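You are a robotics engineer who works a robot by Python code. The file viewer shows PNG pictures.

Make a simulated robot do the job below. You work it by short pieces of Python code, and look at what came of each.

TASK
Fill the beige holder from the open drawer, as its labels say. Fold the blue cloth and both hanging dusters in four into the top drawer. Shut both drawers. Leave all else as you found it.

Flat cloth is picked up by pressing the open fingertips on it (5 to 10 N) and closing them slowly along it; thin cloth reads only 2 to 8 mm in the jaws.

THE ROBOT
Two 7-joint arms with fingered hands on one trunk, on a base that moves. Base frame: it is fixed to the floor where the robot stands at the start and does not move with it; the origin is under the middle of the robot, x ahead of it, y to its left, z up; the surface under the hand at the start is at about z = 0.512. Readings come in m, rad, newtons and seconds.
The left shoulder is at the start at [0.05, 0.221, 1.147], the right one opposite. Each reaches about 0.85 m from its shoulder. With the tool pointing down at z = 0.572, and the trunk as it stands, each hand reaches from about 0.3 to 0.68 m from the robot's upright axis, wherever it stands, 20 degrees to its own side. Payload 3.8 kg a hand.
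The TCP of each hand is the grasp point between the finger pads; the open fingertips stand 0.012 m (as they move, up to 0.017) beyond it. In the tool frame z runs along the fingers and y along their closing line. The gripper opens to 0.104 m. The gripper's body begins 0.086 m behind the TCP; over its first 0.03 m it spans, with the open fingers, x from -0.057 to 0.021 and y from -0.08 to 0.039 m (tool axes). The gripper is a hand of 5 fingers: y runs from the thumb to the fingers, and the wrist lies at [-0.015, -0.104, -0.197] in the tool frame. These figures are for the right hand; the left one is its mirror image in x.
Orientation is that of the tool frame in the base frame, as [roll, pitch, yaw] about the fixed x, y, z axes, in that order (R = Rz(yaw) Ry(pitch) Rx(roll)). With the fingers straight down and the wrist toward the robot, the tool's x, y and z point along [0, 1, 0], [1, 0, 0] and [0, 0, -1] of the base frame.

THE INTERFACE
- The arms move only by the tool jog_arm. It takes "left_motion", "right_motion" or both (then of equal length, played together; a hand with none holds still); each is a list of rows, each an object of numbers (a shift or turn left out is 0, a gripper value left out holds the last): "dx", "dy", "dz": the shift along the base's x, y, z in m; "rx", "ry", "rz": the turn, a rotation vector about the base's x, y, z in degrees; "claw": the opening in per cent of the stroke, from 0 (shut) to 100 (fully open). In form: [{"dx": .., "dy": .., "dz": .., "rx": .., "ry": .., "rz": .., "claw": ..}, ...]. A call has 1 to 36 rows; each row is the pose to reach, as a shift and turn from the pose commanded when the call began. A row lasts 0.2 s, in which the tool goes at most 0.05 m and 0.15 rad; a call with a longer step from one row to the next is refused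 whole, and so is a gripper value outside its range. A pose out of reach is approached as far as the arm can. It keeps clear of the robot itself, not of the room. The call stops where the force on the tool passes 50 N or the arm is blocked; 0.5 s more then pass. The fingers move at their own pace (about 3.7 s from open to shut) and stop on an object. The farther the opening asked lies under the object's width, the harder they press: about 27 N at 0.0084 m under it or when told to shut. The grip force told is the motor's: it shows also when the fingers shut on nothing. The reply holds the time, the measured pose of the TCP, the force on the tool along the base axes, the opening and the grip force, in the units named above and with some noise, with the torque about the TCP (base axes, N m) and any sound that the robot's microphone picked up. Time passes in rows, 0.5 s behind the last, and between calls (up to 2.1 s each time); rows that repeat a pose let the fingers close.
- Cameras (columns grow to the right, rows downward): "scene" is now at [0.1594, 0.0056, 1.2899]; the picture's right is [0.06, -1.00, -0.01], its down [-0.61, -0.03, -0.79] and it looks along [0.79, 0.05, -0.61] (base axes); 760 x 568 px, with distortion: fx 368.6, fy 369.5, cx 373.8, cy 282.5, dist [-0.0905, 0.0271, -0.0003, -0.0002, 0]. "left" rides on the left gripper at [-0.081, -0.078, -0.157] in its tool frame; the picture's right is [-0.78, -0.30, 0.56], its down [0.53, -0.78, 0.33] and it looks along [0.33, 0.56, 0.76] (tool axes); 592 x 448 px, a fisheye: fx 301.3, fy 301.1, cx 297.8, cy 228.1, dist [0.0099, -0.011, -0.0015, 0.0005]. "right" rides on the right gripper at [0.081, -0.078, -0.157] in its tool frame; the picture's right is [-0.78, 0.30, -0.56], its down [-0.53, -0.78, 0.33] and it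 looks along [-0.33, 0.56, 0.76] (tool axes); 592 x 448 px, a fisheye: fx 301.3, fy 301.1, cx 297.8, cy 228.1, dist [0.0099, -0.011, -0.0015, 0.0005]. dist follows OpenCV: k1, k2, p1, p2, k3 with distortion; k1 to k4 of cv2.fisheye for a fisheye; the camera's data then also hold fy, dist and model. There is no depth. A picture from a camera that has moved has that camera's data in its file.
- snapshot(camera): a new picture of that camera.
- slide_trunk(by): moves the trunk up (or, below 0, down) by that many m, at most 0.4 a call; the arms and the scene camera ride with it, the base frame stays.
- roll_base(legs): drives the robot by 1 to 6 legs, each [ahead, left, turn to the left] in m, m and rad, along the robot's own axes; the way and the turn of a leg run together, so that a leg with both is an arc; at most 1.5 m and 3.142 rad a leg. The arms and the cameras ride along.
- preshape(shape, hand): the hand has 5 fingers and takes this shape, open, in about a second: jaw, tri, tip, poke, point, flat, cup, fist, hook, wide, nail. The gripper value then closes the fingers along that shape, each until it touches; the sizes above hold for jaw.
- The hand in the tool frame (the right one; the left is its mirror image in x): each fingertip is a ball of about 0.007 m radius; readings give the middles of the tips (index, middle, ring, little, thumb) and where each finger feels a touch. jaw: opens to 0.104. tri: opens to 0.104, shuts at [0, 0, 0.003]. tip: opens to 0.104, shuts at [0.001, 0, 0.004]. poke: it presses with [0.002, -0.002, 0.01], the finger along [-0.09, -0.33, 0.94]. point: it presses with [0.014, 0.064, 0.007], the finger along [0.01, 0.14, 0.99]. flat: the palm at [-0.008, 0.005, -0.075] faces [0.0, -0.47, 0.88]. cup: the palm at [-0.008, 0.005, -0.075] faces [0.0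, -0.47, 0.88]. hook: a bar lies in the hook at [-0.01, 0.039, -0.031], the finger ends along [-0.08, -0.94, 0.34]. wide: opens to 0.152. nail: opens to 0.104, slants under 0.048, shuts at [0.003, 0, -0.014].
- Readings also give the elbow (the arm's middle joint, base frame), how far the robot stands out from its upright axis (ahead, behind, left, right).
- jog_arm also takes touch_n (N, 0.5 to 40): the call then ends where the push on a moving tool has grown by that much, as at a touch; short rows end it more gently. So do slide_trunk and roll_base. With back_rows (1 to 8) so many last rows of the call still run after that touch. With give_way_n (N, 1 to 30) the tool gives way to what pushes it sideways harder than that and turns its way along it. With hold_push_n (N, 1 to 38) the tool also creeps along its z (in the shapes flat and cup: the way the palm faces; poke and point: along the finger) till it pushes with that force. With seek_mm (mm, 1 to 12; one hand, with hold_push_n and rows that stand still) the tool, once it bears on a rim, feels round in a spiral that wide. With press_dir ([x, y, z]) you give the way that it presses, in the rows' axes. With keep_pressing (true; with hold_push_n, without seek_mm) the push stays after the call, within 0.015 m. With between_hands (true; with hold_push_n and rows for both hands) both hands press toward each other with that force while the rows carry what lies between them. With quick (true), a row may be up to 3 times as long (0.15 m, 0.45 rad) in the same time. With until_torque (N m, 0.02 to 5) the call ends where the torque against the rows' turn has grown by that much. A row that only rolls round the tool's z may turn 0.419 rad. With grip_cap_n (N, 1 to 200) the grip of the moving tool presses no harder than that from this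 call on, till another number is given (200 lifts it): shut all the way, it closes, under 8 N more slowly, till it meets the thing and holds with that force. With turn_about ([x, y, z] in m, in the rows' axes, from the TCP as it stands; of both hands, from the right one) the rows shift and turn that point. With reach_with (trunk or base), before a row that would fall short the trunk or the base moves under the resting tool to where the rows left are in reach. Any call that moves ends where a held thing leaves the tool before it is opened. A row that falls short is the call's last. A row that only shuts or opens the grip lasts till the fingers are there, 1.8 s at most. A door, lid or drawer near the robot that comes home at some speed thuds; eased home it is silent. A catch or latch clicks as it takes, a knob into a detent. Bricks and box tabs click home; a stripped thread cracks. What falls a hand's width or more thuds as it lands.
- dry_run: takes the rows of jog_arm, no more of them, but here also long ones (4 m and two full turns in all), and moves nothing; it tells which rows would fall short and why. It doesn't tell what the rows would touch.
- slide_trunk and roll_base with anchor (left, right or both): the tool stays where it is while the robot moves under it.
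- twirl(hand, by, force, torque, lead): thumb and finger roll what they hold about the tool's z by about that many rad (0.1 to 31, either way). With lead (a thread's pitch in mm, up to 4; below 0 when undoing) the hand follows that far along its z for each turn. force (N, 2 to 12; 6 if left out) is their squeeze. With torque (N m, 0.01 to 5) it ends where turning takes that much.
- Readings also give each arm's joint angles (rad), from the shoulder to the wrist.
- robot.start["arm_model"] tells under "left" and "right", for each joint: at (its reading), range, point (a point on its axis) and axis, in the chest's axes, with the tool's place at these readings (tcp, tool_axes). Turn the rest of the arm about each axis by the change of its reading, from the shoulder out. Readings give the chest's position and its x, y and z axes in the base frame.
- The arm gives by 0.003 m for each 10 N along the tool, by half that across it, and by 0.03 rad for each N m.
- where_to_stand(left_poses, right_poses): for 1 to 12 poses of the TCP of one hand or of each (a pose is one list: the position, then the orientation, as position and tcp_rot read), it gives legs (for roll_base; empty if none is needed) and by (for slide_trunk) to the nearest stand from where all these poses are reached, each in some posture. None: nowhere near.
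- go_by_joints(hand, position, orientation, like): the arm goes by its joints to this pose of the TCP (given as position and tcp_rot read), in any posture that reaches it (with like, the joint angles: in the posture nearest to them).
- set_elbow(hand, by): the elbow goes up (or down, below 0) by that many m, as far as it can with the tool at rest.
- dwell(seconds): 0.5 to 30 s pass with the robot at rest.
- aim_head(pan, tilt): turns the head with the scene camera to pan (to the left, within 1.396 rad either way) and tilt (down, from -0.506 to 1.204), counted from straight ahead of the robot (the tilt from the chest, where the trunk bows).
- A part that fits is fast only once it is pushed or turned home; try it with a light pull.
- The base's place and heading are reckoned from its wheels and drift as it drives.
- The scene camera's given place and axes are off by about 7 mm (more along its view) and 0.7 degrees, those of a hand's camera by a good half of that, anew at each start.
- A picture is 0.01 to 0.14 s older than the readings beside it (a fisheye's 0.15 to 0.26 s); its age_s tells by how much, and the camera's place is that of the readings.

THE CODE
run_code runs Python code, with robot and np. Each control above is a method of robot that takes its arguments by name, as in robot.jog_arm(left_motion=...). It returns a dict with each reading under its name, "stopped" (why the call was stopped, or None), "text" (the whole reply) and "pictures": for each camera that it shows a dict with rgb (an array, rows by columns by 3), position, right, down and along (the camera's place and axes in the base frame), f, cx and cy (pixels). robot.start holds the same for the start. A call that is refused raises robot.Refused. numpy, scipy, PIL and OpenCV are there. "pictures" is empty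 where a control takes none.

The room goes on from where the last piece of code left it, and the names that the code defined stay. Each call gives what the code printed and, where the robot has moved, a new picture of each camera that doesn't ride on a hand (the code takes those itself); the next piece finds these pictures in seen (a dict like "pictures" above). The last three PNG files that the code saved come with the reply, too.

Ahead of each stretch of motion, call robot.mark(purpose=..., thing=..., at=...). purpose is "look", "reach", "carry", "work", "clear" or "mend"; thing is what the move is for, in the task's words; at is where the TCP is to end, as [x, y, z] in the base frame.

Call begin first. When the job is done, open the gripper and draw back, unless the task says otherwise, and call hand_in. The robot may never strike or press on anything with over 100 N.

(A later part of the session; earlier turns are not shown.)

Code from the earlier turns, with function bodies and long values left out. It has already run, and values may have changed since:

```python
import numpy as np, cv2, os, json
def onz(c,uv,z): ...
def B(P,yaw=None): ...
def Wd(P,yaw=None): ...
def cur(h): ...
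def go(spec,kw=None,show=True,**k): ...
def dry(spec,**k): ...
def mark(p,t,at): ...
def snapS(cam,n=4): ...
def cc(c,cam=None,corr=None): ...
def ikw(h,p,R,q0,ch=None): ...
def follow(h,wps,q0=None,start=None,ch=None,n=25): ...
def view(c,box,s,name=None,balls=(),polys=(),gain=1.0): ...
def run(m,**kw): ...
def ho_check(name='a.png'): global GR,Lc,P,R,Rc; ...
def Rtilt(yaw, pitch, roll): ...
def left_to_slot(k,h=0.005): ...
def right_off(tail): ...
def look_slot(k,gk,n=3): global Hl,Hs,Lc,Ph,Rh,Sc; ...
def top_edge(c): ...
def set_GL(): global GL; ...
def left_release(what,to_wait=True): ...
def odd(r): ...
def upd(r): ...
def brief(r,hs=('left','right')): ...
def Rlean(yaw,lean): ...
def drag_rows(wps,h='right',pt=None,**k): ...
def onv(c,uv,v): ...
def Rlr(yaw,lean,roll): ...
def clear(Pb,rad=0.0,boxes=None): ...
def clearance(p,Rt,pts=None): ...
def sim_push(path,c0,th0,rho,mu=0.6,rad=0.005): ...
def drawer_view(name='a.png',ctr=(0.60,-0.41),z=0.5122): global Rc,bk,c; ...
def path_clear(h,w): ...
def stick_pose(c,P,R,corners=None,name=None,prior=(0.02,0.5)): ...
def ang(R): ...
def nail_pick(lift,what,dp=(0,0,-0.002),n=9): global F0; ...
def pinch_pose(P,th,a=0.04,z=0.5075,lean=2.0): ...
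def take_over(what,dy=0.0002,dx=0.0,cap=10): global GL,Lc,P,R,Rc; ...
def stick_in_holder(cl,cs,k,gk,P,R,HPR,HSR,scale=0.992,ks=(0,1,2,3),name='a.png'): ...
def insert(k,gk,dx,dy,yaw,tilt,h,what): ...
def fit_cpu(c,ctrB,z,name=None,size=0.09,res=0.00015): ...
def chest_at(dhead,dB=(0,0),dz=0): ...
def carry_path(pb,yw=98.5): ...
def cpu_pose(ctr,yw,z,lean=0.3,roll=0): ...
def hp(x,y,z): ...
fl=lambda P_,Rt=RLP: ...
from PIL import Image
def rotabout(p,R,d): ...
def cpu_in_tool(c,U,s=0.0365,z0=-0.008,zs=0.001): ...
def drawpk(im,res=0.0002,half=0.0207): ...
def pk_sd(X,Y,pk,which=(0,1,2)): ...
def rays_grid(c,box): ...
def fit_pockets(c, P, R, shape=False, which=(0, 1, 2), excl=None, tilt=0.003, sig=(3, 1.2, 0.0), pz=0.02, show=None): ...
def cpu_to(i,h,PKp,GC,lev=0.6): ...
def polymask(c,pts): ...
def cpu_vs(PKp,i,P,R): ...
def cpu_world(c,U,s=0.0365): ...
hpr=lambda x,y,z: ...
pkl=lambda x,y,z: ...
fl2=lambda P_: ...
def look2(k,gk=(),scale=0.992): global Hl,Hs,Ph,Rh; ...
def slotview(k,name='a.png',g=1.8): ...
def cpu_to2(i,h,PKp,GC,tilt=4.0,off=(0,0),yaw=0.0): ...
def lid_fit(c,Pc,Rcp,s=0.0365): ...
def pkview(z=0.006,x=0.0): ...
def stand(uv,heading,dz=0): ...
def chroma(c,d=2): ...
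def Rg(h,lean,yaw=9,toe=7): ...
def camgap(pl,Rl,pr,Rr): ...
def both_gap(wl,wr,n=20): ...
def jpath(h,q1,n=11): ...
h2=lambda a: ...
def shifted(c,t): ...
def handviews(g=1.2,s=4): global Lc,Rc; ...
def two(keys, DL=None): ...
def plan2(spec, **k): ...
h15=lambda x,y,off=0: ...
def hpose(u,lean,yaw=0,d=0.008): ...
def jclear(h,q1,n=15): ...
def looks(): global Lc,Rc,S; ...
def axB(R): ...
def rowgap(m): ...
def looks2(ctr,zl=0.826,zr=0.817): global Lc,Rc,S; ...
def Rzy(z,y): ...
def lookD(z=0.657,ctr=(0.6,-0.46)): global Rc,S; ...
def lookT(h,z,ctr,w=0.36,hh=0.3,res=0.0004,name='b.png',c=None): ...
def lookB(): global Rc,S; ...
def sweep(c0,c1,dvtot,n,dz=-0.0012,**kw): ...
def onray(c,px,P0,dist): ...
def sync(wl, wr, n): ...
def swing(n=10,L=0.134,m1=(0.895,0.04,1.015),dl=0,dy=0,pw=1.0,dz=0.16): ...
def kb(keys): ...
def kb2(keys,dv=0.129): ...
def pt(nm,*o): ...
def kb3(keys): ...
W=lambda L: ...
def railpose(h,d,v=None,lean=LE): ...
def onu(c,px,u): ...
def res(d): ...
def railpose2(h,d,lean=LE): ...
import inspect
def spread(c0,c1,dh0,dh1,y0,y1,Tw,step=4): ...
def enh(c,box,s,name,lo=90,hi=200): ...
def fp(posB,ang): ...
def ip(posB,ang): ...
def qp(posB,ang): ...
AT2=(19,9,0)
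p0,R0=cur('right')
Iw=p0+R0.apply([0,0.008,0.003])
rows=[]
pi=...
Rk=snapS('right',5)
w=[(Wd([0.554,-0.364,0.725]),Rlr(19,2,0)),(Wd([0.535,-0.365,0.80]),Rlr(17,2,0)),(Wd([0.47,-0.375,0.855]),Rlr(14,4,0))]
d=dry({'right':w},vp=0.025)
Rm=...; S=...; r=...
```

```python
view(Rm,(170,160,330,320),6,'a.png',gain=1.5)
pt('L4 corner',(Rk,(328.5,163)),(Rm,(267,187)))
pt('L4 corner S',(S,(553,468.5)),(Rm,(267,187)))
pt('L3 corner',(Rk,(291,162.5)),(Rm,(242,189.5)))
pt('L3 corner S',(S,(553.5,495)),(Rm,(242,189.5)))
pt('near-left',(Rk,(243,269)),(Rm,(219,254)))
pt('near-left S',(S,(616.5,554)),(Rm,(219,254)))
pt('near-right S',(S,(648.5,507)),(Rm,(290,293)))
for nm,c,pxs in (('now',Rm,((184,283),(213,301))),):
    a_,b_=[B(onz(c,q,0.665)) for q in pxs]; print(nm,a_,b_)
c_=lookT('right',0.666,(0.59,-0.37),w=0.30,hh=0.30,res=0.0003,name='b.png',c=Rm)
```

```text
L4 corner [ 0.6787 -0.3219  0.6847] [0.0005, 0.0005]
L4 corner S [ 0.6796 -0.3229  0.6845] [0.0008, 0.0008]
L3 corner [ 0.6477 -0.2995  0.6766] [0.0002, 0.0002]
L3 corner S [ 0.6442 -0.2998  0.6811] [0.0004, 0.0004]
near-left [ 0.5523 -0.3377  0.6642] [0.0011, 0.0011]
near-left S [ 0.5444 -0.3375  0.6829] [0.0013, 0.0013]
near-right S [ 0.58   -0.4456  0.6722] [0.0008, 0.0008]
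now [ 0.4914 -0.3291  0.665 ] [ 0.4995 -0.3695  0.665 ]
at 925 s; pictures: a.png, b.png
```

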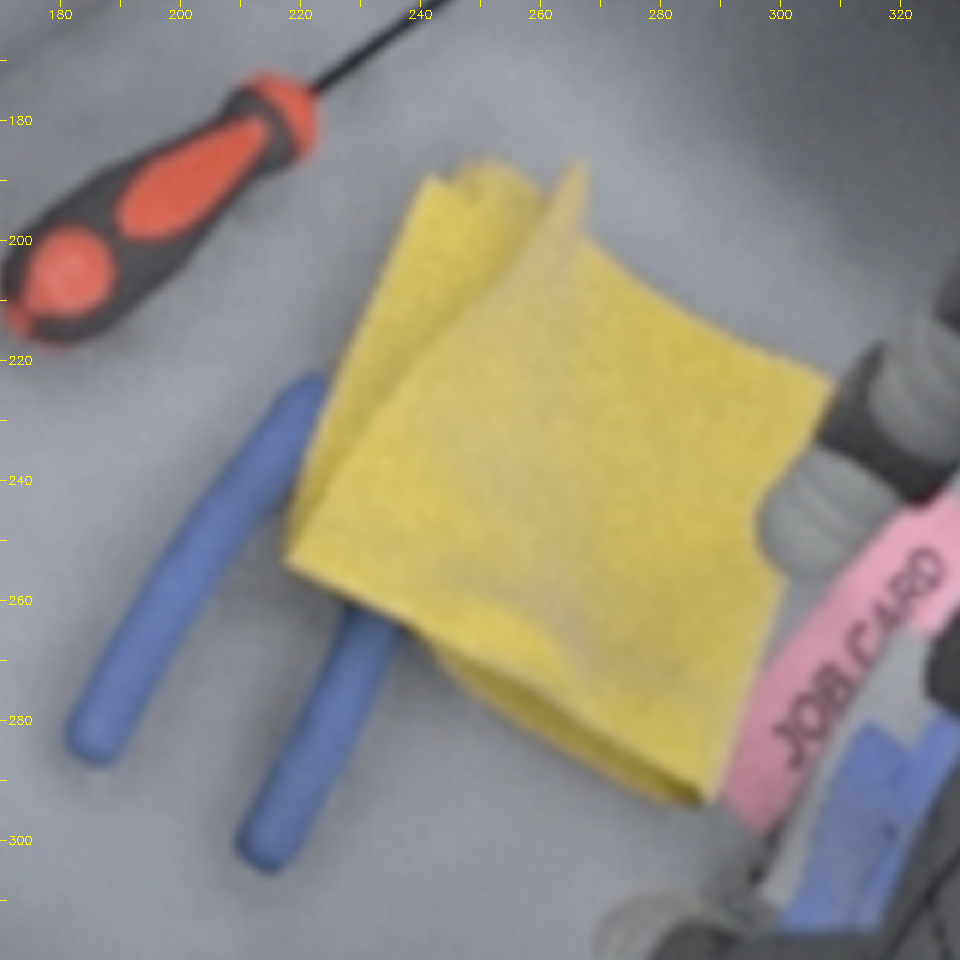

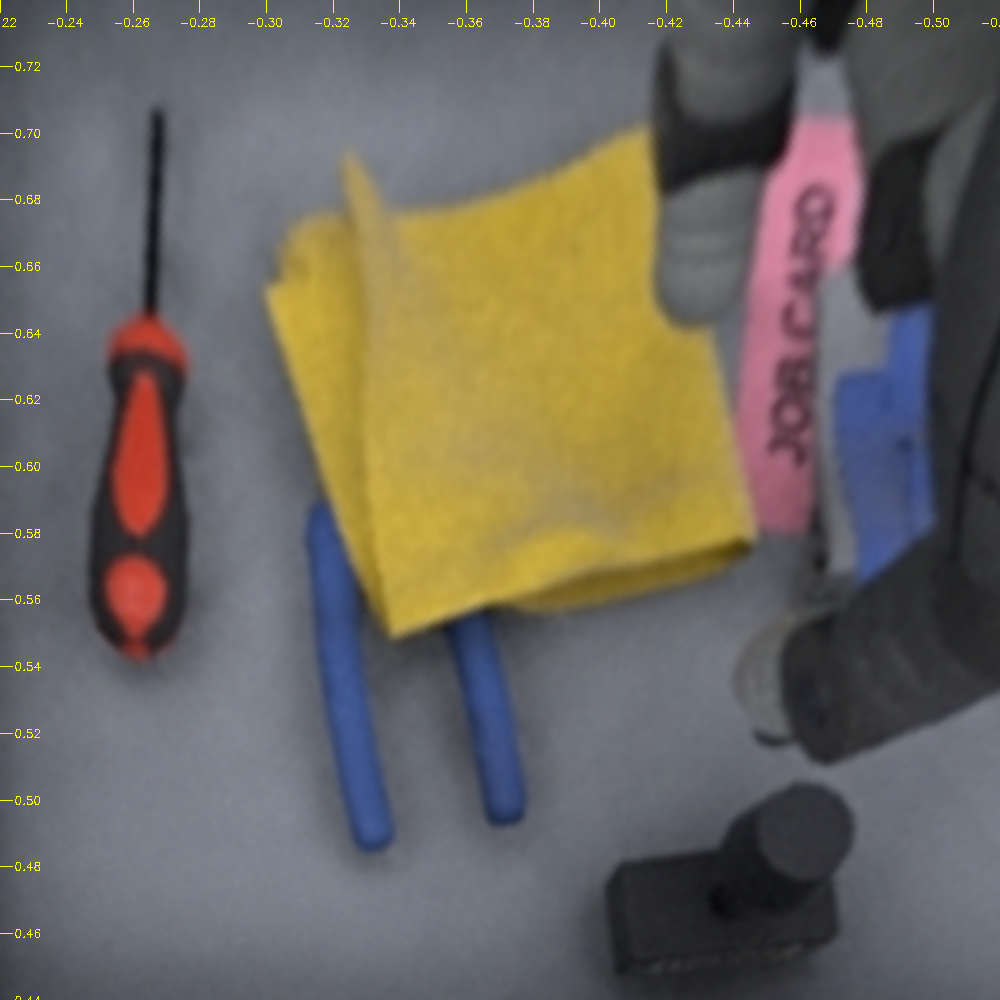

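```python
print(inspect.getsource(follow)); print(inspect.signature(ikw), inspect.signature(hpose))
for vv,yaw,ln in ((-0.265,0,18),(-0.265,0,8),(-0.265,15,12)):
    A=(yaw,ln,0)
    top=[([0.39,-0.34,0.845],(8,8,0)),([0.345,vv,0.79],A),([0.345,vv,0.715],A),([0.52,vv,0.715],A),([0.70,vv,0.715],(yaw,22,0))]
    print(vv,A); d=dry({'right':W(top)},vp=0.03)
    low=[([0.50,vv,0.72],A),([0.32,vv,0.69],A),([0.315,vv,0.58],A),([0.70,vv,0.58],(yaw,22,0))]
    d=dry({'right':W(top+low)},n=36)
```

```text
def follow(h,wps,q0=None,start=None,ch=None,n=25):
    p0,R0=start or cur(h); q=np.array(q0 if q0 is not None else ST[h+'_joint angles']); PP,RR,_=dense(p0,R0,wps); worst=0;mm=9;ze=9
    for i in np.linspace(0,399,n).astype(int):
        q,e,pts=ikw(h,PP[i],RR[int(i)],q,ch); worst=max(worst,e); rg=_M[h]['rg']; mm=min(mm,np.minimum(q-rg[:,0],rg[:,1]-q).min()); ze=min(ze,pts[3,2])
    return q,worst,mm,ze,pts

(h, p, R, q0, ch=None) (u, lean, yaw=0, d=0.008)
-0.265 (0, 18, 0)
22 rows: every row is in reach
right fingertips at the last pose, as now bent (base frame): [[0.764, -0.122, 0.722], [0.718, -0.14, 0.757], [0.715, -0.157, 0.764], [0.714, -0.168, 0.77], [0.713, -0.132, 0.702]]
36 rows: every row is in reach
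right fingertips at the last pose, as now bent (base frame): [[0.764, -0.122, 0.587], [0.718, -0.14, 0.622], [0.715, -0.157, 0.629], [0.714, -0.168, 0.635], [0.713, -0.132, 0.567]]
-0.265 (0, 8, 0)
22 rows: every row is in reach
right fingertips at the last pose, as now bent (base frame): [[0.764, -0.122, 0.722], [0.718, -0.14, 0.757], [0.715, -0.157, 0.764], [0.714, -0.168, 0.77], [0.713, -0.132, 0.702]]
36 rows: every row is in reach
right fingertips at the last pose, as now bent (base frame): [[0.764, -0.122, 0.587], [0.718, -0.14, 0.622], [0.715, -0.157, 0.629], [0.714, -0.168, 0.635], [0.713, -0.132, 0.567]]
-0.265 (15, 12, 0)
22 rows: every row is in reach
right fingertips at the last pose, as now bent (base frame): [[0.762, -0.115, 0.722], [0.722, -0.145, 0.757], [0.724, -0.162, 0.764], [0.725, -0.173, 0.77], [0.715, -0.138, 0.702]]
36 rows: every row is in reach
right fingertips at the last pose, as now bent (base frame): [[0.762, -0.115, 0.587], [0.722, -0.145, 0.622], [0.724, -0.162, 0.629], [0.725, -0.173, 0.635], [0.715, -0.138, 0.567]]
at 925 s; pictures: scene
```

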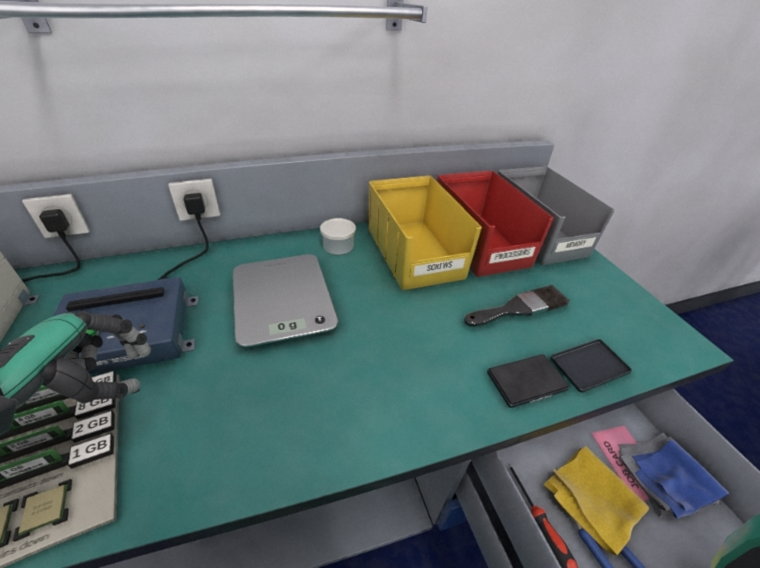

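```python
print('top panel outer-left corner',B(onz(Rm,(29,199),0.783)),'inner',B(onz(Rm,(43,188),0.783)))
print('lower panel',B(onz(Rm,(31,278),0.639)),B(onz(Rm,(39,270),0.639)))
print('handle post',B(onz(Rm,(113,365),0.708)),'lower',B(onz(Rm,(95,385),0.56)))
AF=(0,24,0); vv=-0.266
pre=[([0.40,-0.34,0.84],(8,12,0)),([0.345,-0.28,0.785],(2,21,0)),([0.338,vv,0.715],AF),([0.352,vv,0.683],AF)]
d=dry({'right':W(pre+[([0.70,vv,0.683],AF)])},vp=0.03)
if d['text'].startswith('every row'):
    mark('reach','top drawer',Wd(pre[-1][0]))
    r=upd(robot.preshape(shape='fist',hand='right')); print(r['right_fingertips'])
    r=go({'right':W(pre)},vp=0.03)
    Rn=snapS('right',2); Rn=snapS('right',4)
    Image.fromarray(cv2.resize(cc(Rn)['rgb'],None,fx=2,fy=2,interpolation=cv2.INTER_CUBIC)).save('a.png')
```

```text
top panel outer-left corner [ 0.3997 -0.191   0.783 ] inner [ 0.4145 -0.191   0.783 ]
lower panel [ 0.3632 -0.1913  0.639 ] [ 0.3774 -0.1913  0.639 ]
handle post [ 0.364  -0.3265  0.708 ] lower [ 0.3229 -0.3287  0.56  ]
23 rows: every row is in reach
right fingertips at the last pose, as now bent (base frame): [[0.764, -0.123, 0.691], [0.717, -0.141, 0.725], [0.714, -0.158, 0.731], [0.712, -0.17, 0.737], [0.714, -0.133, 0.669]]
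[[0.0059, -0.0058, -0.0547], [-0.0084, -0.0088, -0.052], [-0.025, -0.0103, -0.0568], [-0.0372, -0.0114, -0.0612], [0.0219, 0.0206, -0.0194]]
t 929.5 stopped: None
  right B [ 0.352  -0.2657  0.6828] F [0.5, 0.2, 0.2]  w 0.096 gf 0.1 elb [ 0.39 -0.4   1.04] q [-0.1   1.22 -2.08  1.72  1.63  1.83 -0.47] touch None
at 929 s; pictures: scene, a.png
```

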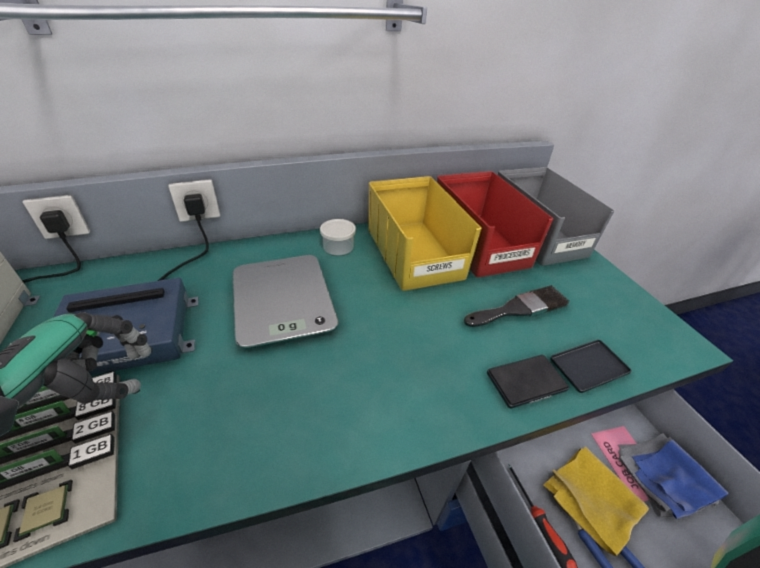

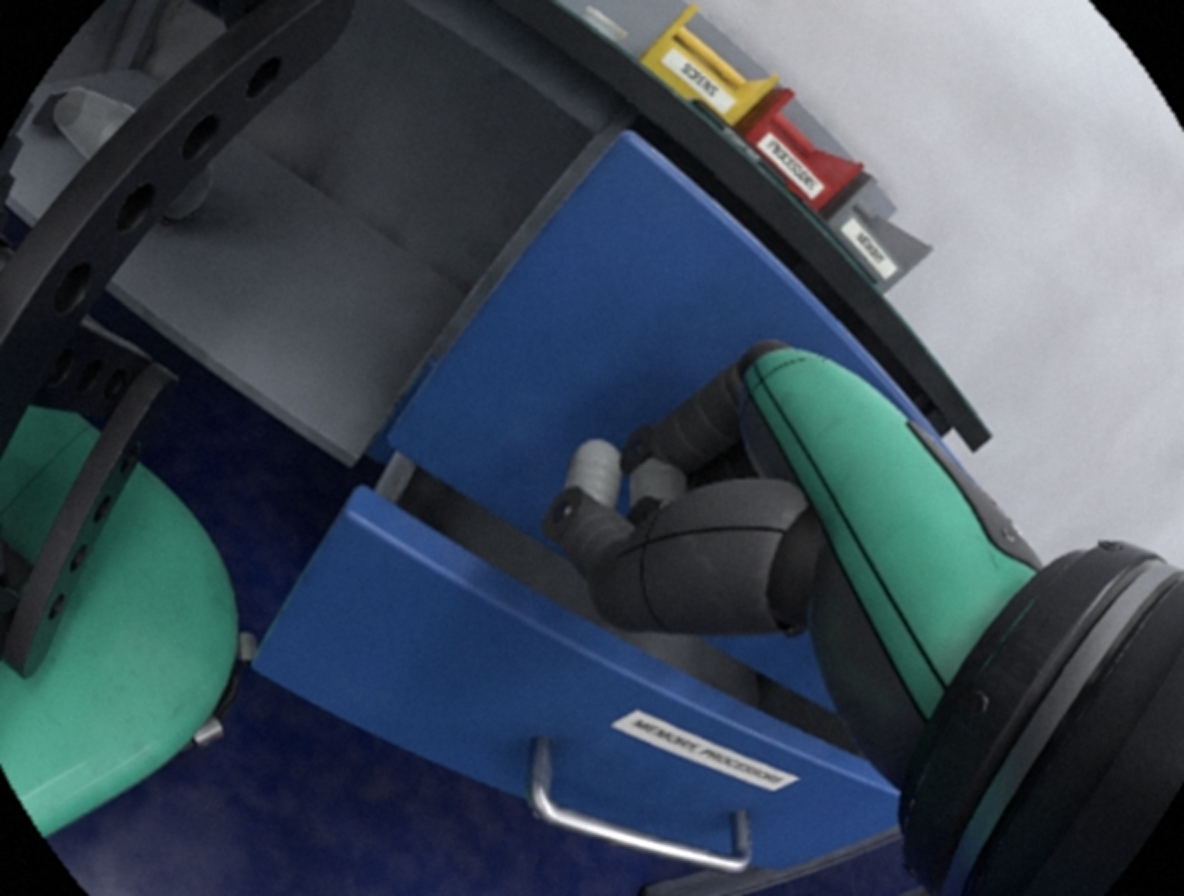

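```python
eu=Wd([1,0,0])-Wd([0,0,0])
def push_rows(total,slow_in=0.028,vmax=0.02):
    st=[]; s=0
    while s<slow_in: st.append(0.006); s+=0.006
    up_=[0.008,0.011,0.014,0.017]; dn=[0.017,0.014,0.011,0.008,0.006]
    rest=total-s-sum(up_)-sum(dn); n=int(np.ceil(rest/vmax)); st+=up_+[rest/n]*n+dn
    return [dict(dx=float(eu[0]*x),dy=float(eu[1]*x),dz=0.0) for x in np.cumsum(st)]
rows=push_rows(0.662-0.352); print(len(rows))
mark('work','top drawer',Wd([0.698,vv,0.683]))
r=run({'right_motion':rows}); print([k+': '+str(v) for k,v in r.items() if 'sound' in k or 'heard' in k])
print(r['right_torque'], r['right_fingertips'])
Rn=snapS('right',2); Rn=snapS('right',4)
Image.fromarray(cv2.resize(cc(Rn)['rgb'],None,fx=2,fy=2,interpolation=cv2.INTER_CUBIC)).save('a.png')
```

```text
23
t 934.4 stopped: None
  right B [ 0.6616 -0.2656  0.6829] F [-3.1, -0.4, -0.8]  w 0.096 gf 0.0 elb [ 0.44 -0.42  1.11] q [ 0.34  1.52 -1.63  2.06  1.95  1.02 -0.65] touch [None, None, None, None, [0.016, 0.025, -0.0127]]
[]
[0.03, -0.09, 0.08] [[0.0053, -0.0051, -0.0579], [-0.0089, -0.0072, -0.0582], [-0.0246, -0.0098, -0.063], [-0.0359, -0.0103, -0.067], [0.0194, 0.0181, -0.0199]]
at 934 s; pictures: scene, a.png
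```

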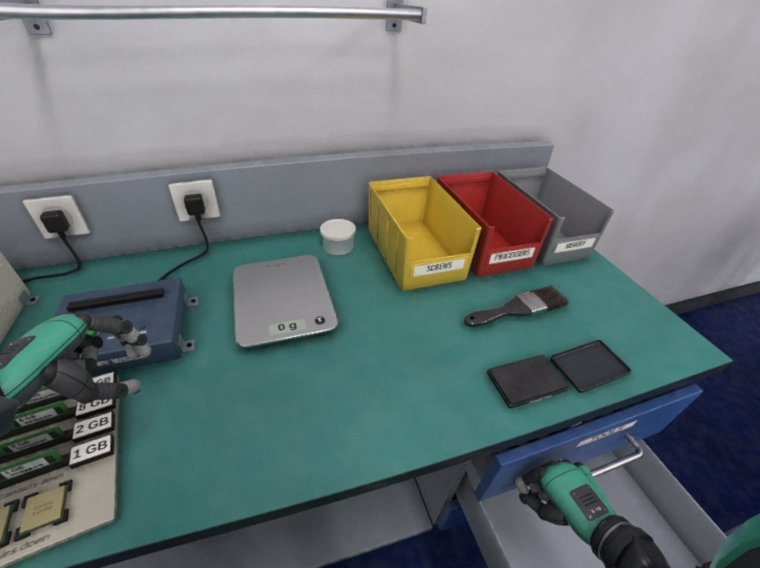

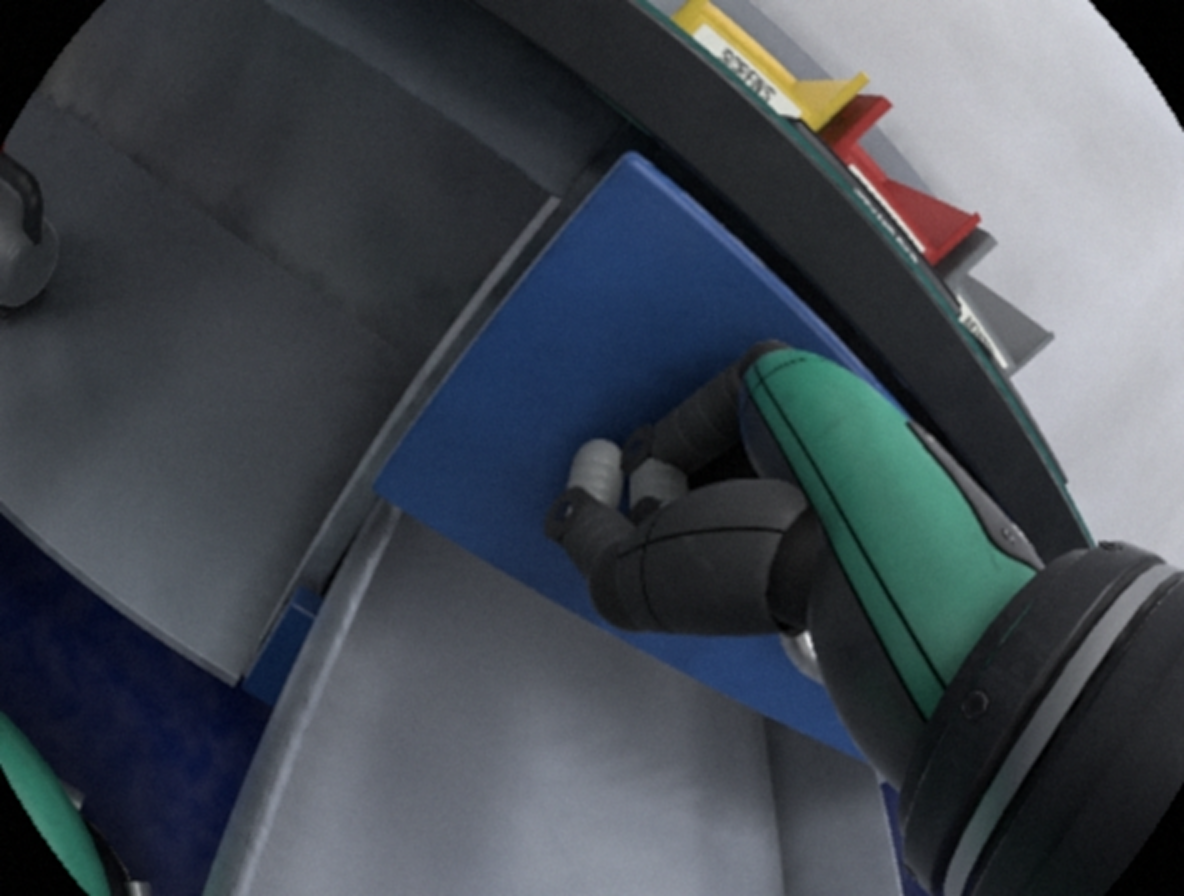

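```python
rows=[dict(dx=float(eu[0]*x),dy=float(eu[1]*x),dz=0.0) for x in np.cumsum([0.005]*6+[0.003]*10)]
r=run({'right_motion':rows},touch_n=7); print(r['text'][:1500])
Rn=snapS('right',2); Rn=snapS('right',4)
Image.fromarray(cv2.resize(cc(Rn)['rgb'],None,fx=2,fy=2,interpolation=cv2.INTER_CUBIC)).save('a.png')
```

```text
!! heard: thud
  !! stopped in row 12 (right hand): the force on the tool changed by as much as was asked; the commanded pose now lies on the row's line, as far along as the tool got
t 937.3 stopped: stopped in row 12 (right hand): the force on the tool changed by as much as was asked; the
  right B [ 0.7    -0.2664  0.6833] F [-5.2, -1.4, 0.2]  w 0.096 gf 0.0 elb [ 0.45 -0.42  1.11] q [ 0.39  1.5  -1.57  2.03  2.02  0.93 -0.68] touch [None, None, None, None, [0.0158, 0.0242, -0.0119]]
time: 937.3
left_position: [0.798, 0.3991, 0.9407]
left_tcp_rot: [2.731, 0.353, 1.44]
left_wrist_force: [0.1, -0.3, -1.3]
left_torque: [-0.05, -0.13, 0.01]
left_grip_width: 0.0272
left_grip_force: 0.0
left_shape: tri
left_fingertips: [[-0.0092, 0.02, 0.0031], [0.0093, 0.0205, 0.0037], [0.0249, -0.0074, -0.0556], [0.0363, -0.0076, -0.0616], [0.0003, -0.0208, 0.0028]]
left_joint angles: [0.602, 1.367, -0.754, 2.334, 0.576, -0.545, 1.18]
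left_elbow: [0.365, 0.6719, 1.0971]
right_position: [0.7377, -0.1292, 0.6833]
right_tcp_rot: [2.721, 0.002, 1.767]
right_wrist_force: [-5.2, -1.4, 0.2]
right_torque: [0.03, -0.09, 0.05]
right_grip_width: 0.096
right_grip_force: 0.0
right_shape: fist
right_fingertips: [[0.0053, -0.0051, -0.0579], [-0.0089, -0.0072, -0.0582], [-0.0246, -0.0098, -0.063], [-0.0359, -0.0103, -0.067], [0.019, 0.0181, -0.019]]
right_touch: [-, -, -, -, [0.0158, 0.0242, -0.0119]]
right_joint angles: [0.391, 1.497, -1.571, 2.028, 2.023, 0.93, -0.684]
right_elbow: [0.52, -0.33, 1.109]
right joints allow a turn about the tool's z of: [1.222, -1.222]
trunk travel left (down, up): [-0.235, 0.221]
robot x, y, heading: [0.3599, 0.1601, 0.195]
stands out: [0.52, 0.39, 0.58, 0.58]
chest position: [0.3689, 0.1601, 1.1628]
chest axes: [[0.973, 0.1916, -0.1285], [-0.1932, 0.9812, 0.0001], [0.1261, 0.0247, 0.9917]]
head pan, tilt: [-0.3, 0.579]
heard: thud
stopped in row 12 (right hand): the force on the tool changed by as much as was asked; the commanded pose now lies on the row's
at 937 s; pictures: scene, a.png
```

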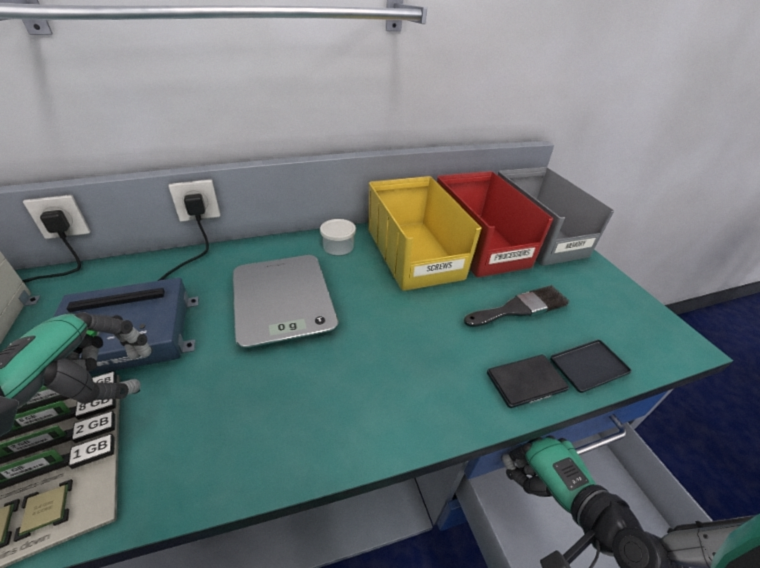

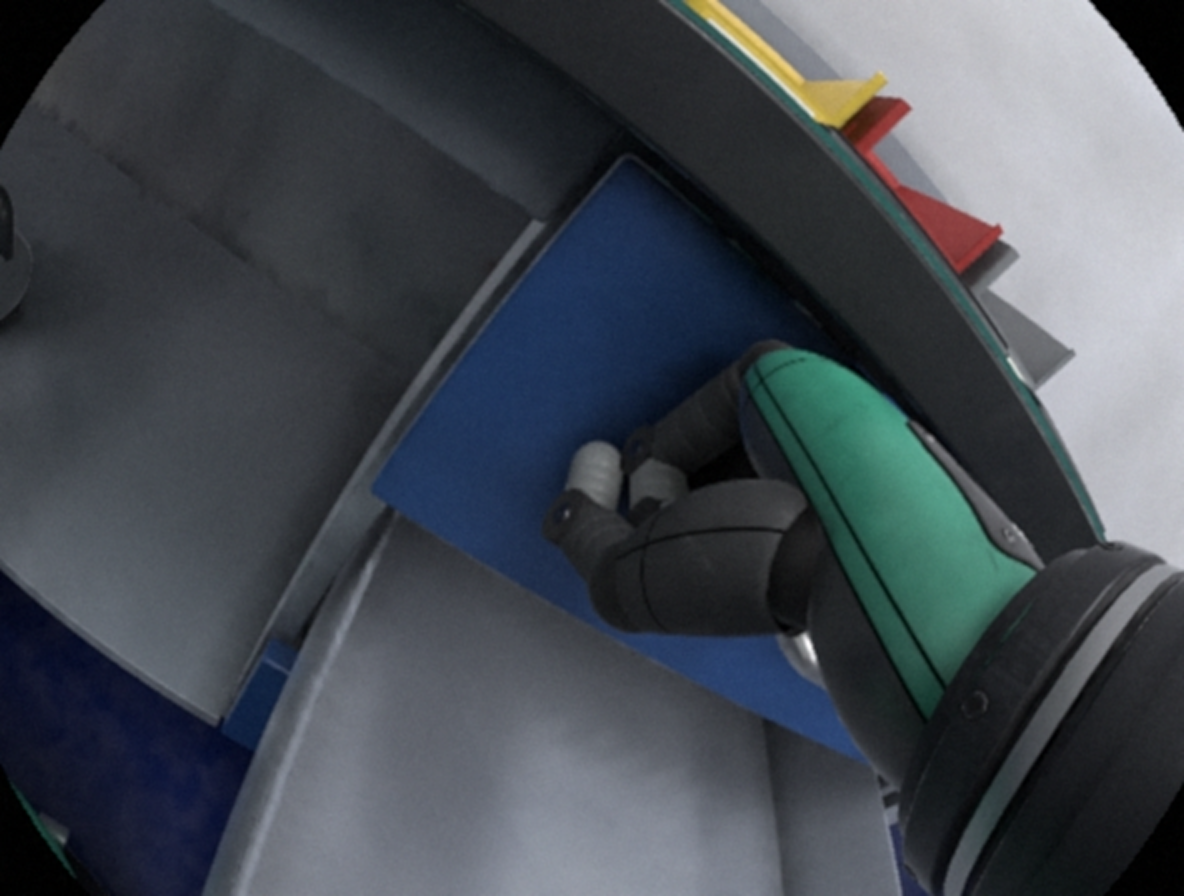

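```python
AL=(0,20,0)
pre=[([0.62,vv,0.688],AF),([0.40,vv,0.69],(0,21,0)),([0.325,vv,0.672],AL),([0.312,vv,0.61],AL),([0.322,vv,0.575],AL)]
d=dry({'right':W(pre+[([0.70,vv,0.575],AL)])},vp=0.035)
if d['text'].startswith('every row'):
    mark('reach','lower drawer',Wd(pre[-1][0]))
    r=go({'right':W(pre)},vp=0.035)
    Rn=snapS('right',2); Rn=snapS('right',4)
    Image.fromarray(cv2.resize(cc(Rn)['rgb'],None,fx=2,fy=2,interpolation=cv2.INTER_CUBIC)).save('a.png')
    S=snapS('scene',5); view(S,(420,370,760,568),4,'b.png',gain=1.4)
```

```text
26 rows: every row is in reach
right fingertips at the last pose, as now bent (base frame): [[0.714, -0.126, 0.628], [0.715, -0.142, 0.627], [0.713, -0.158, 0.631], [0.714, -0.169, 0.634], [0.746, -0.107, 0.599]]
t 940.8 stopped: None
  right B [ 0.3233 -0.2656  0.574 ] F [0.0, 0.3, 0.4]  w 0.096 gf 0.2 elb [ 0.36 -0.35  0.97] q [-0.19  0.92 -1.96  1.26  1.78  1.7  -0.3 ] touch None
at 941 s; pictures: scene, a.png, b.png
```

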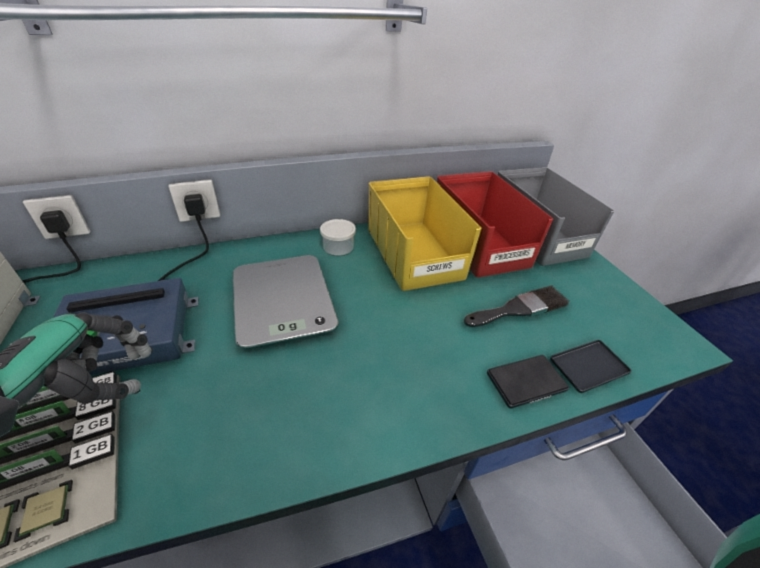

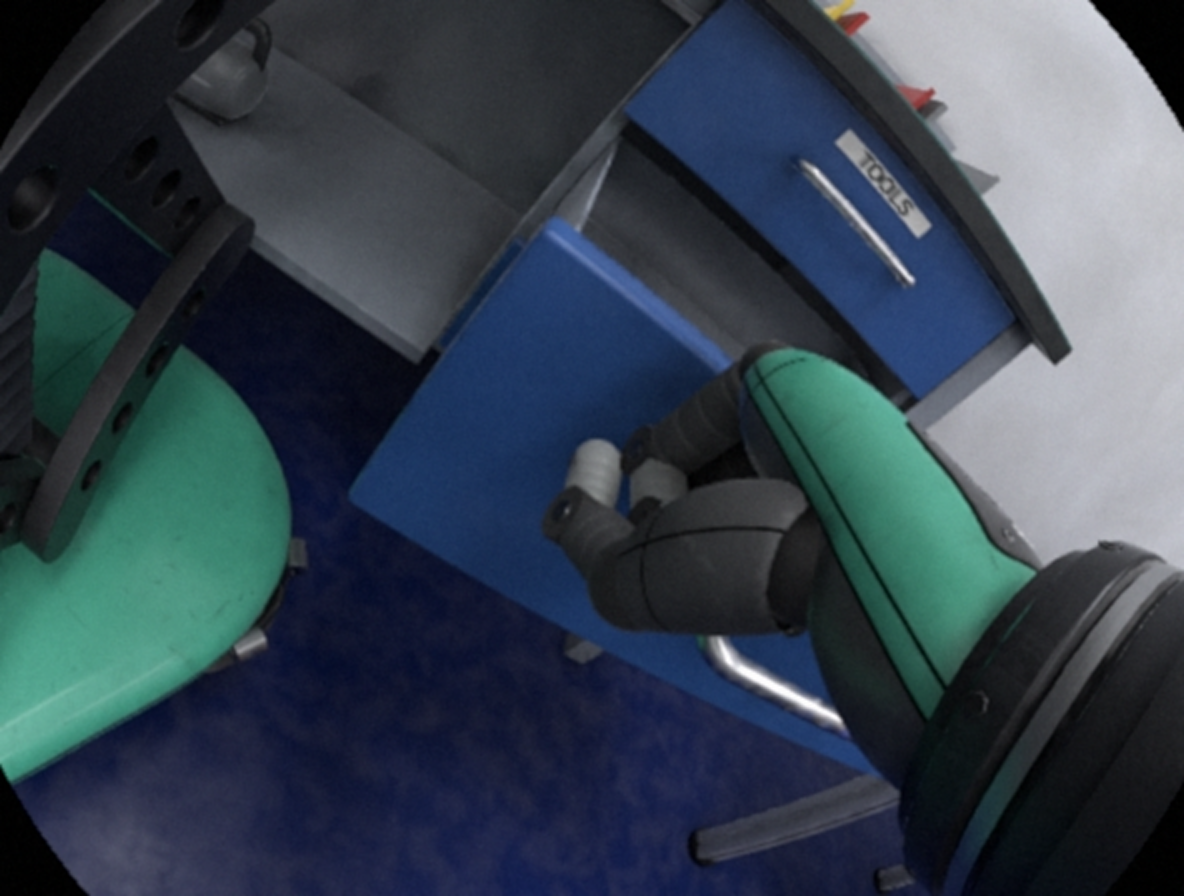

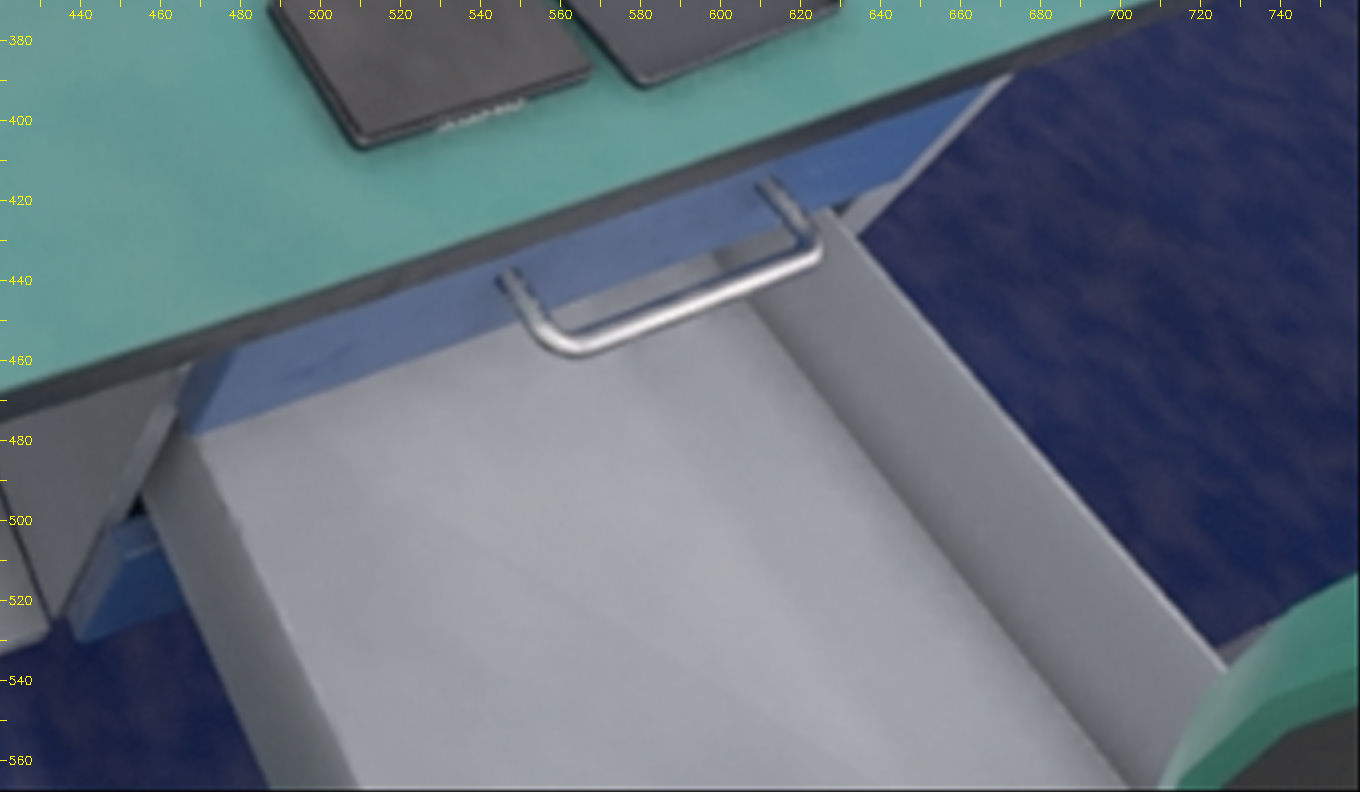

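```python
rows=push_rows(0.664-0.322)
mark('work','lower drawer',Wd([0.70,vv,0.575]))
r=run({'right_motion':rows}); print('heard' in r and r['heard'])
rows=[dict(dx=float(eu[0]*x),dy=float(eu[1]*x),dz=0.0) for x in np.cumsum([0.004]*2+[0.003]*2+[0.002]*5)]
r=run({'right_motion':rows},touch_n=7); print('heard' in r and r['heard'])
Rn=snapS('right',2); Rn=snapS('right',4)
Image.fromarray(cv2.resize(cc(Rn)['rgb'],None,fx=2,fy=2,interpolation=cv2.INTER_CUBIC)).save('a.png')
```

```text
t 946.3 stopped: None
  right B [ 0.6633 -0.2658  0.5746] F [-3.7, -1.7, 0.3]  w 0.096 gf 0.0 elb [ 0.46 -0.4   1.03] q [ 0.39  1.21 -1.71  1.66  1.97  0.97 -0.56] touch [None, [-0.0106, 0.0298, -0.0278], None, None, None]
False
t 948.4 stopped: None
  right B [ 0.6876 -0.2659  0.5746] F [-3.4, 0.1, 1.1]  w 0.096 gf 0.0 elb [ 0.47 -0.39  1.03] q [ 0.42  1.19 -1.68  1.64  2.    0.92 -0.58] touch [None, [-0.0102, 0.0302, -0.0278], None, None, None]
False
at 948 s; pictures: scene, a.png
```

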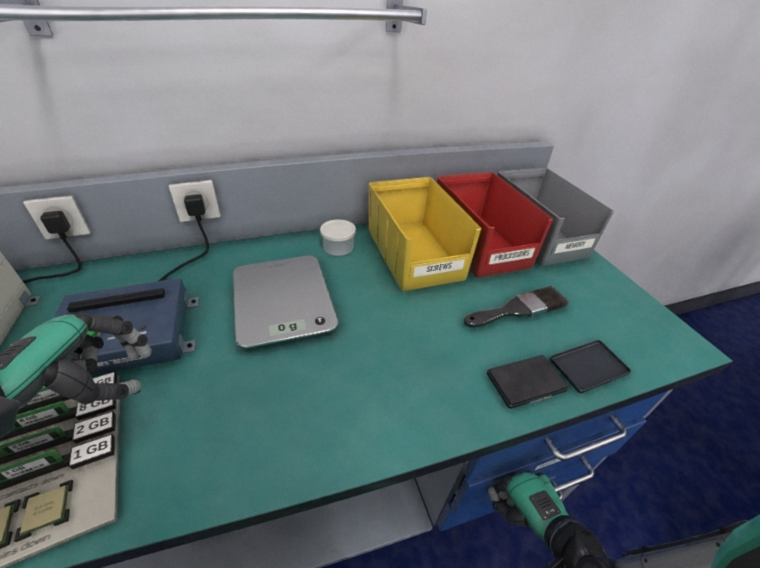

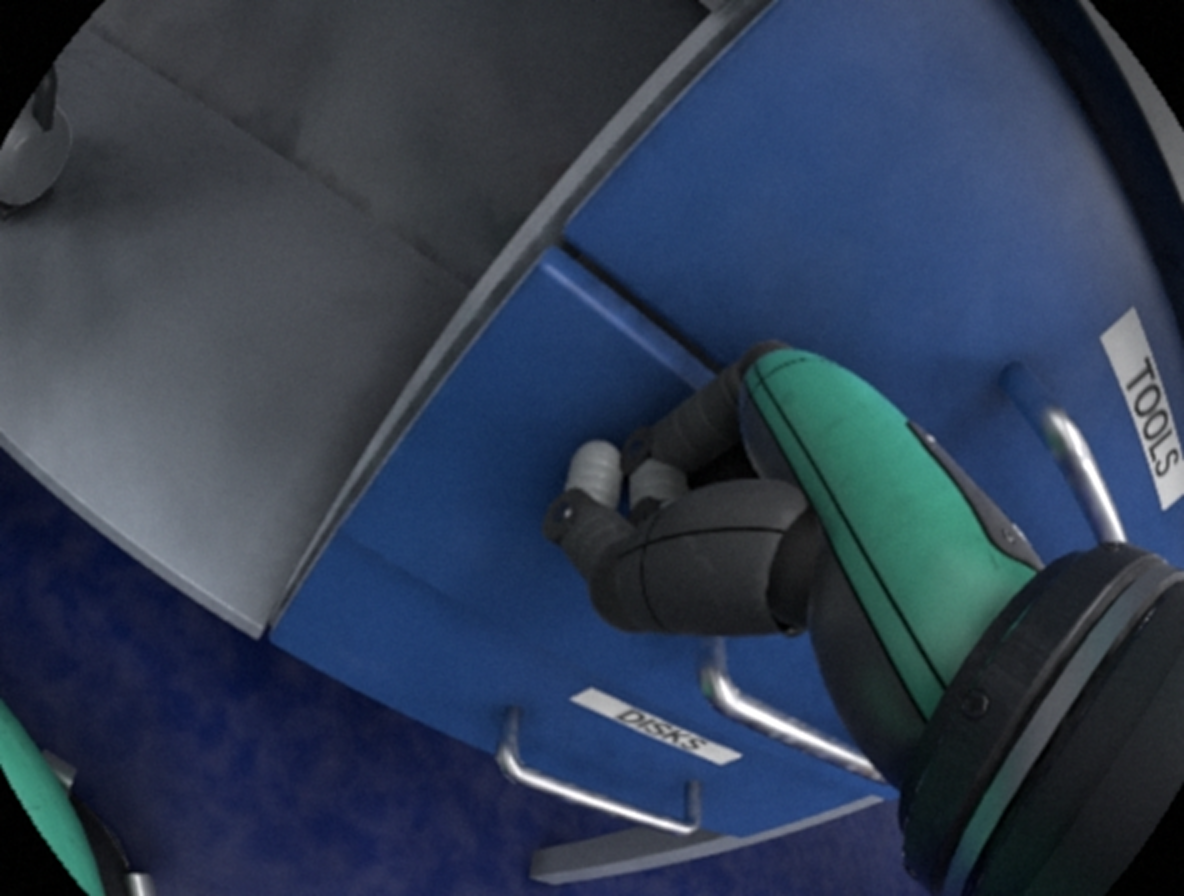

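```python
rows=[dict(dx=float(eu[0]*x),dy=float(eu[1]*x),dz=0.0) for x in np.cumsum([0.002]*2+[0.0012]*16)]
r=run({'right_motion':rows},touch_n=7); print('heard' in r and r['heard'])
Rn=snapS('right',2); Rn=snapS('right',4)
Image.fromarray(cv2.resize(cc(Rn)['rgb'],None,fx=2,fy=2,interpolation=cv2.INTER_CUBIC)).save('a.png')
```

```text
!! stopped in row 11 (right hand): the force on the tool changed by as much as was asked; the commanded pose now lies on the row's line, as far along as the tool got
t 951.2 stopped: stopped in row 11 (right hand): the force on the tool changed by as much as was asked; the
  right B [ 0.6969 -0.2661  0.5747] F [-3.4, -1.1, 0.0]  w 0.096 gf 0.1 elb [ 0.47 -0.39  1.03] q [ 0.43  1.19 -1.67  1.63  2.01  0.9  -0.59] touch [None, [-0.01, 0.0307, -0.0282], None, None, None]
False
at 951 s; pictures: scene, a.png
```

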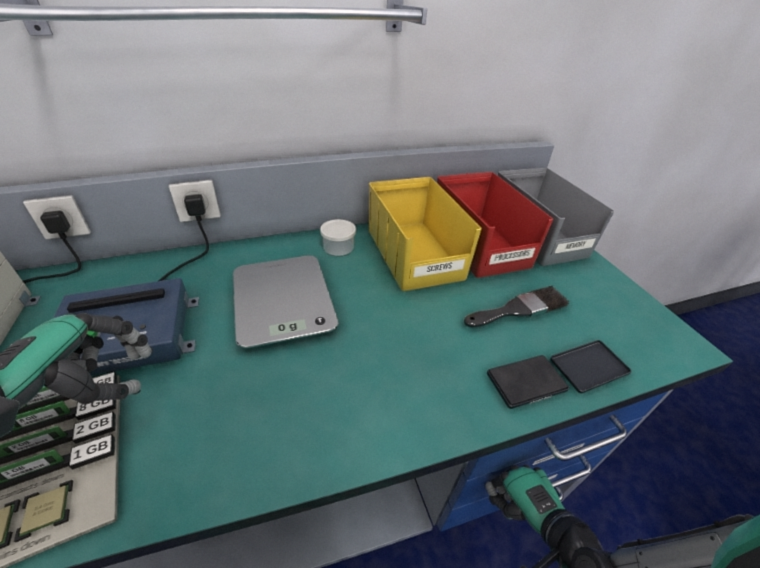

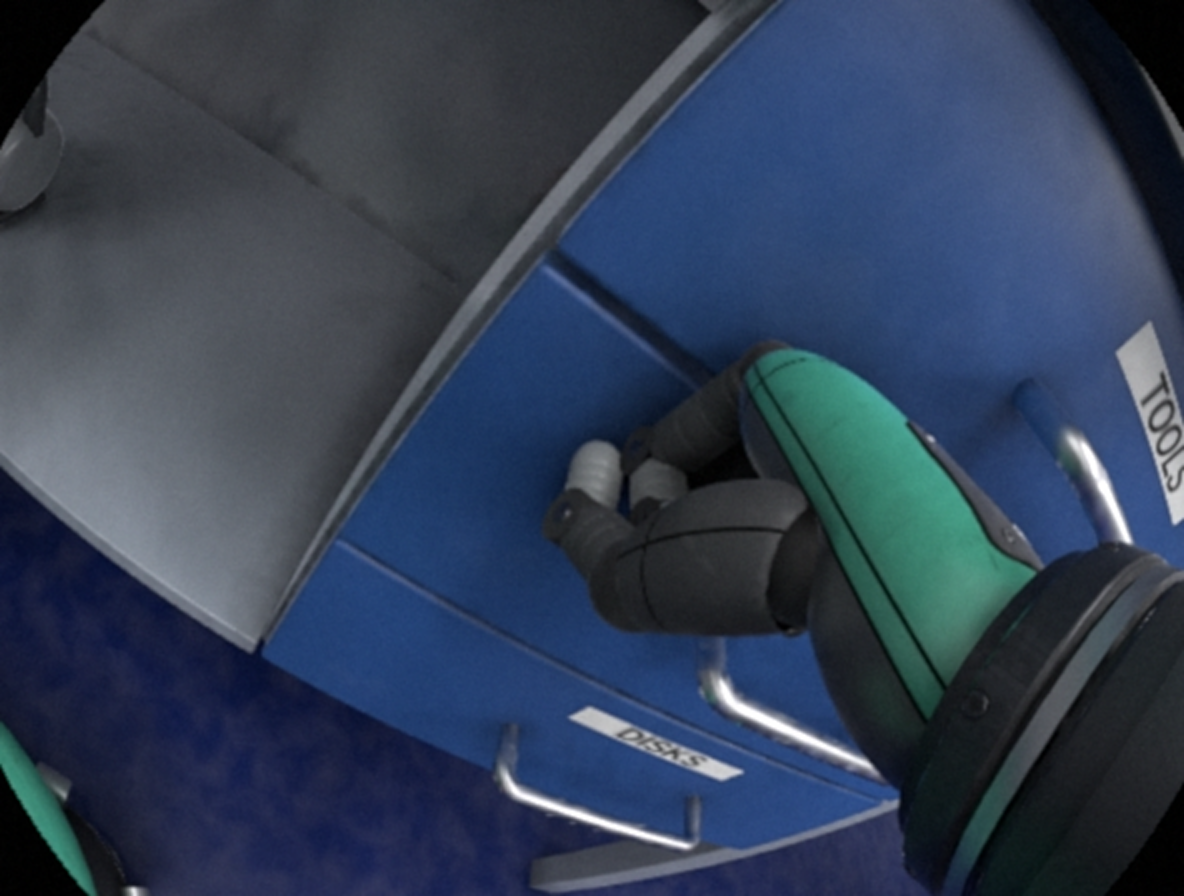

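```python
pl,Rl=cur('left')
spec={'right':W([([0.64,vv,0.59],AL),([0.58,-0.28,0.68],(0,14,0))]),'left':[(pl+np.array([0,0,0.06])-0.03*eu,Rl)]}
d=dry(spec,vp=0.03)
if d['text'].startswith('every row'):
    mark('clear','lower drawer',Wd([0.58,-0.28,0.68]))
    r=go(spec,vp=0.03,claw={'left':100})
    r=upd(robot.preshape(shape='jaw',hand='right'))
    mark('clear','bench and drawers',Wd([0.28,-0.28,0.68]))
    r=upd(robot.roll_base(legs=[[-0.3,0,0]])); brief(r)
    looks2(None)
    Image.fromarray(cv2.resize(cc(S)['rgb'],None,fx=2,fy=2,interpolation=cv2.INTER_CUBIC)).save('b.png')
```

```text
7 rows: every row is in reach
left fingertips at the last pose, as now bent (base frame): [[0.788, 0.384, 1.009], [0.791, 0.401, 1.002], [0.747, 0.437, 1.037], [0.745, 0.45, 1.038], [0.751, 0.392, 0.99]]
right fingertips at the last pose, as now bent (base frame): [[0.604, -0.162, 0.735], [0.606, -0.178, 0.734], [0.604, -0.194, 0.739], [0.605, -0.205, 0.743], [0.633, -0.143, 0.703]]
t 953.0 stopped: None
  right B [ 0.5816 -0.279   0.6803] F [0.2, 0.0, -0.4]  w 0.096 gf 0.0 elb [ 0.43 -0.43  1.15] q [ 0.28  1.64 -1.73  2.14  1.93  0.98 -0.61] touch None
  left B [0.8296 0.2414 1.0006] F [0.4, -0.5, -0.8]  w 0.1016 gf 0.0 elb [0.46 0.6  1.15] q [ 0.67  1.54 -0.66  2.48  0.74 -0.58  1.23] touch None
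t 956.6 stopped: None
  left B [0.5427 0.2403 1.0002] F [0.2, -0.3, -0.5]  w 0.1016 gf 0.0 elb [0.18 0.6  1.15] q [ 0.67  1.54 -0.66  2.48  0.74 -0.58  1.23] touch None
  right B [ 0.2938 -0.2797  0.6798] F [0.3, 0.2, 0.0]  w 0.104 gf 0.0 elb [ 0.14 -0.43  1.15] q [ 0.28  1.64 -1.72  2.14  1.93  0.98 -0.61] touch None
at 957 s; pictures: scene, a.png, b.png
```

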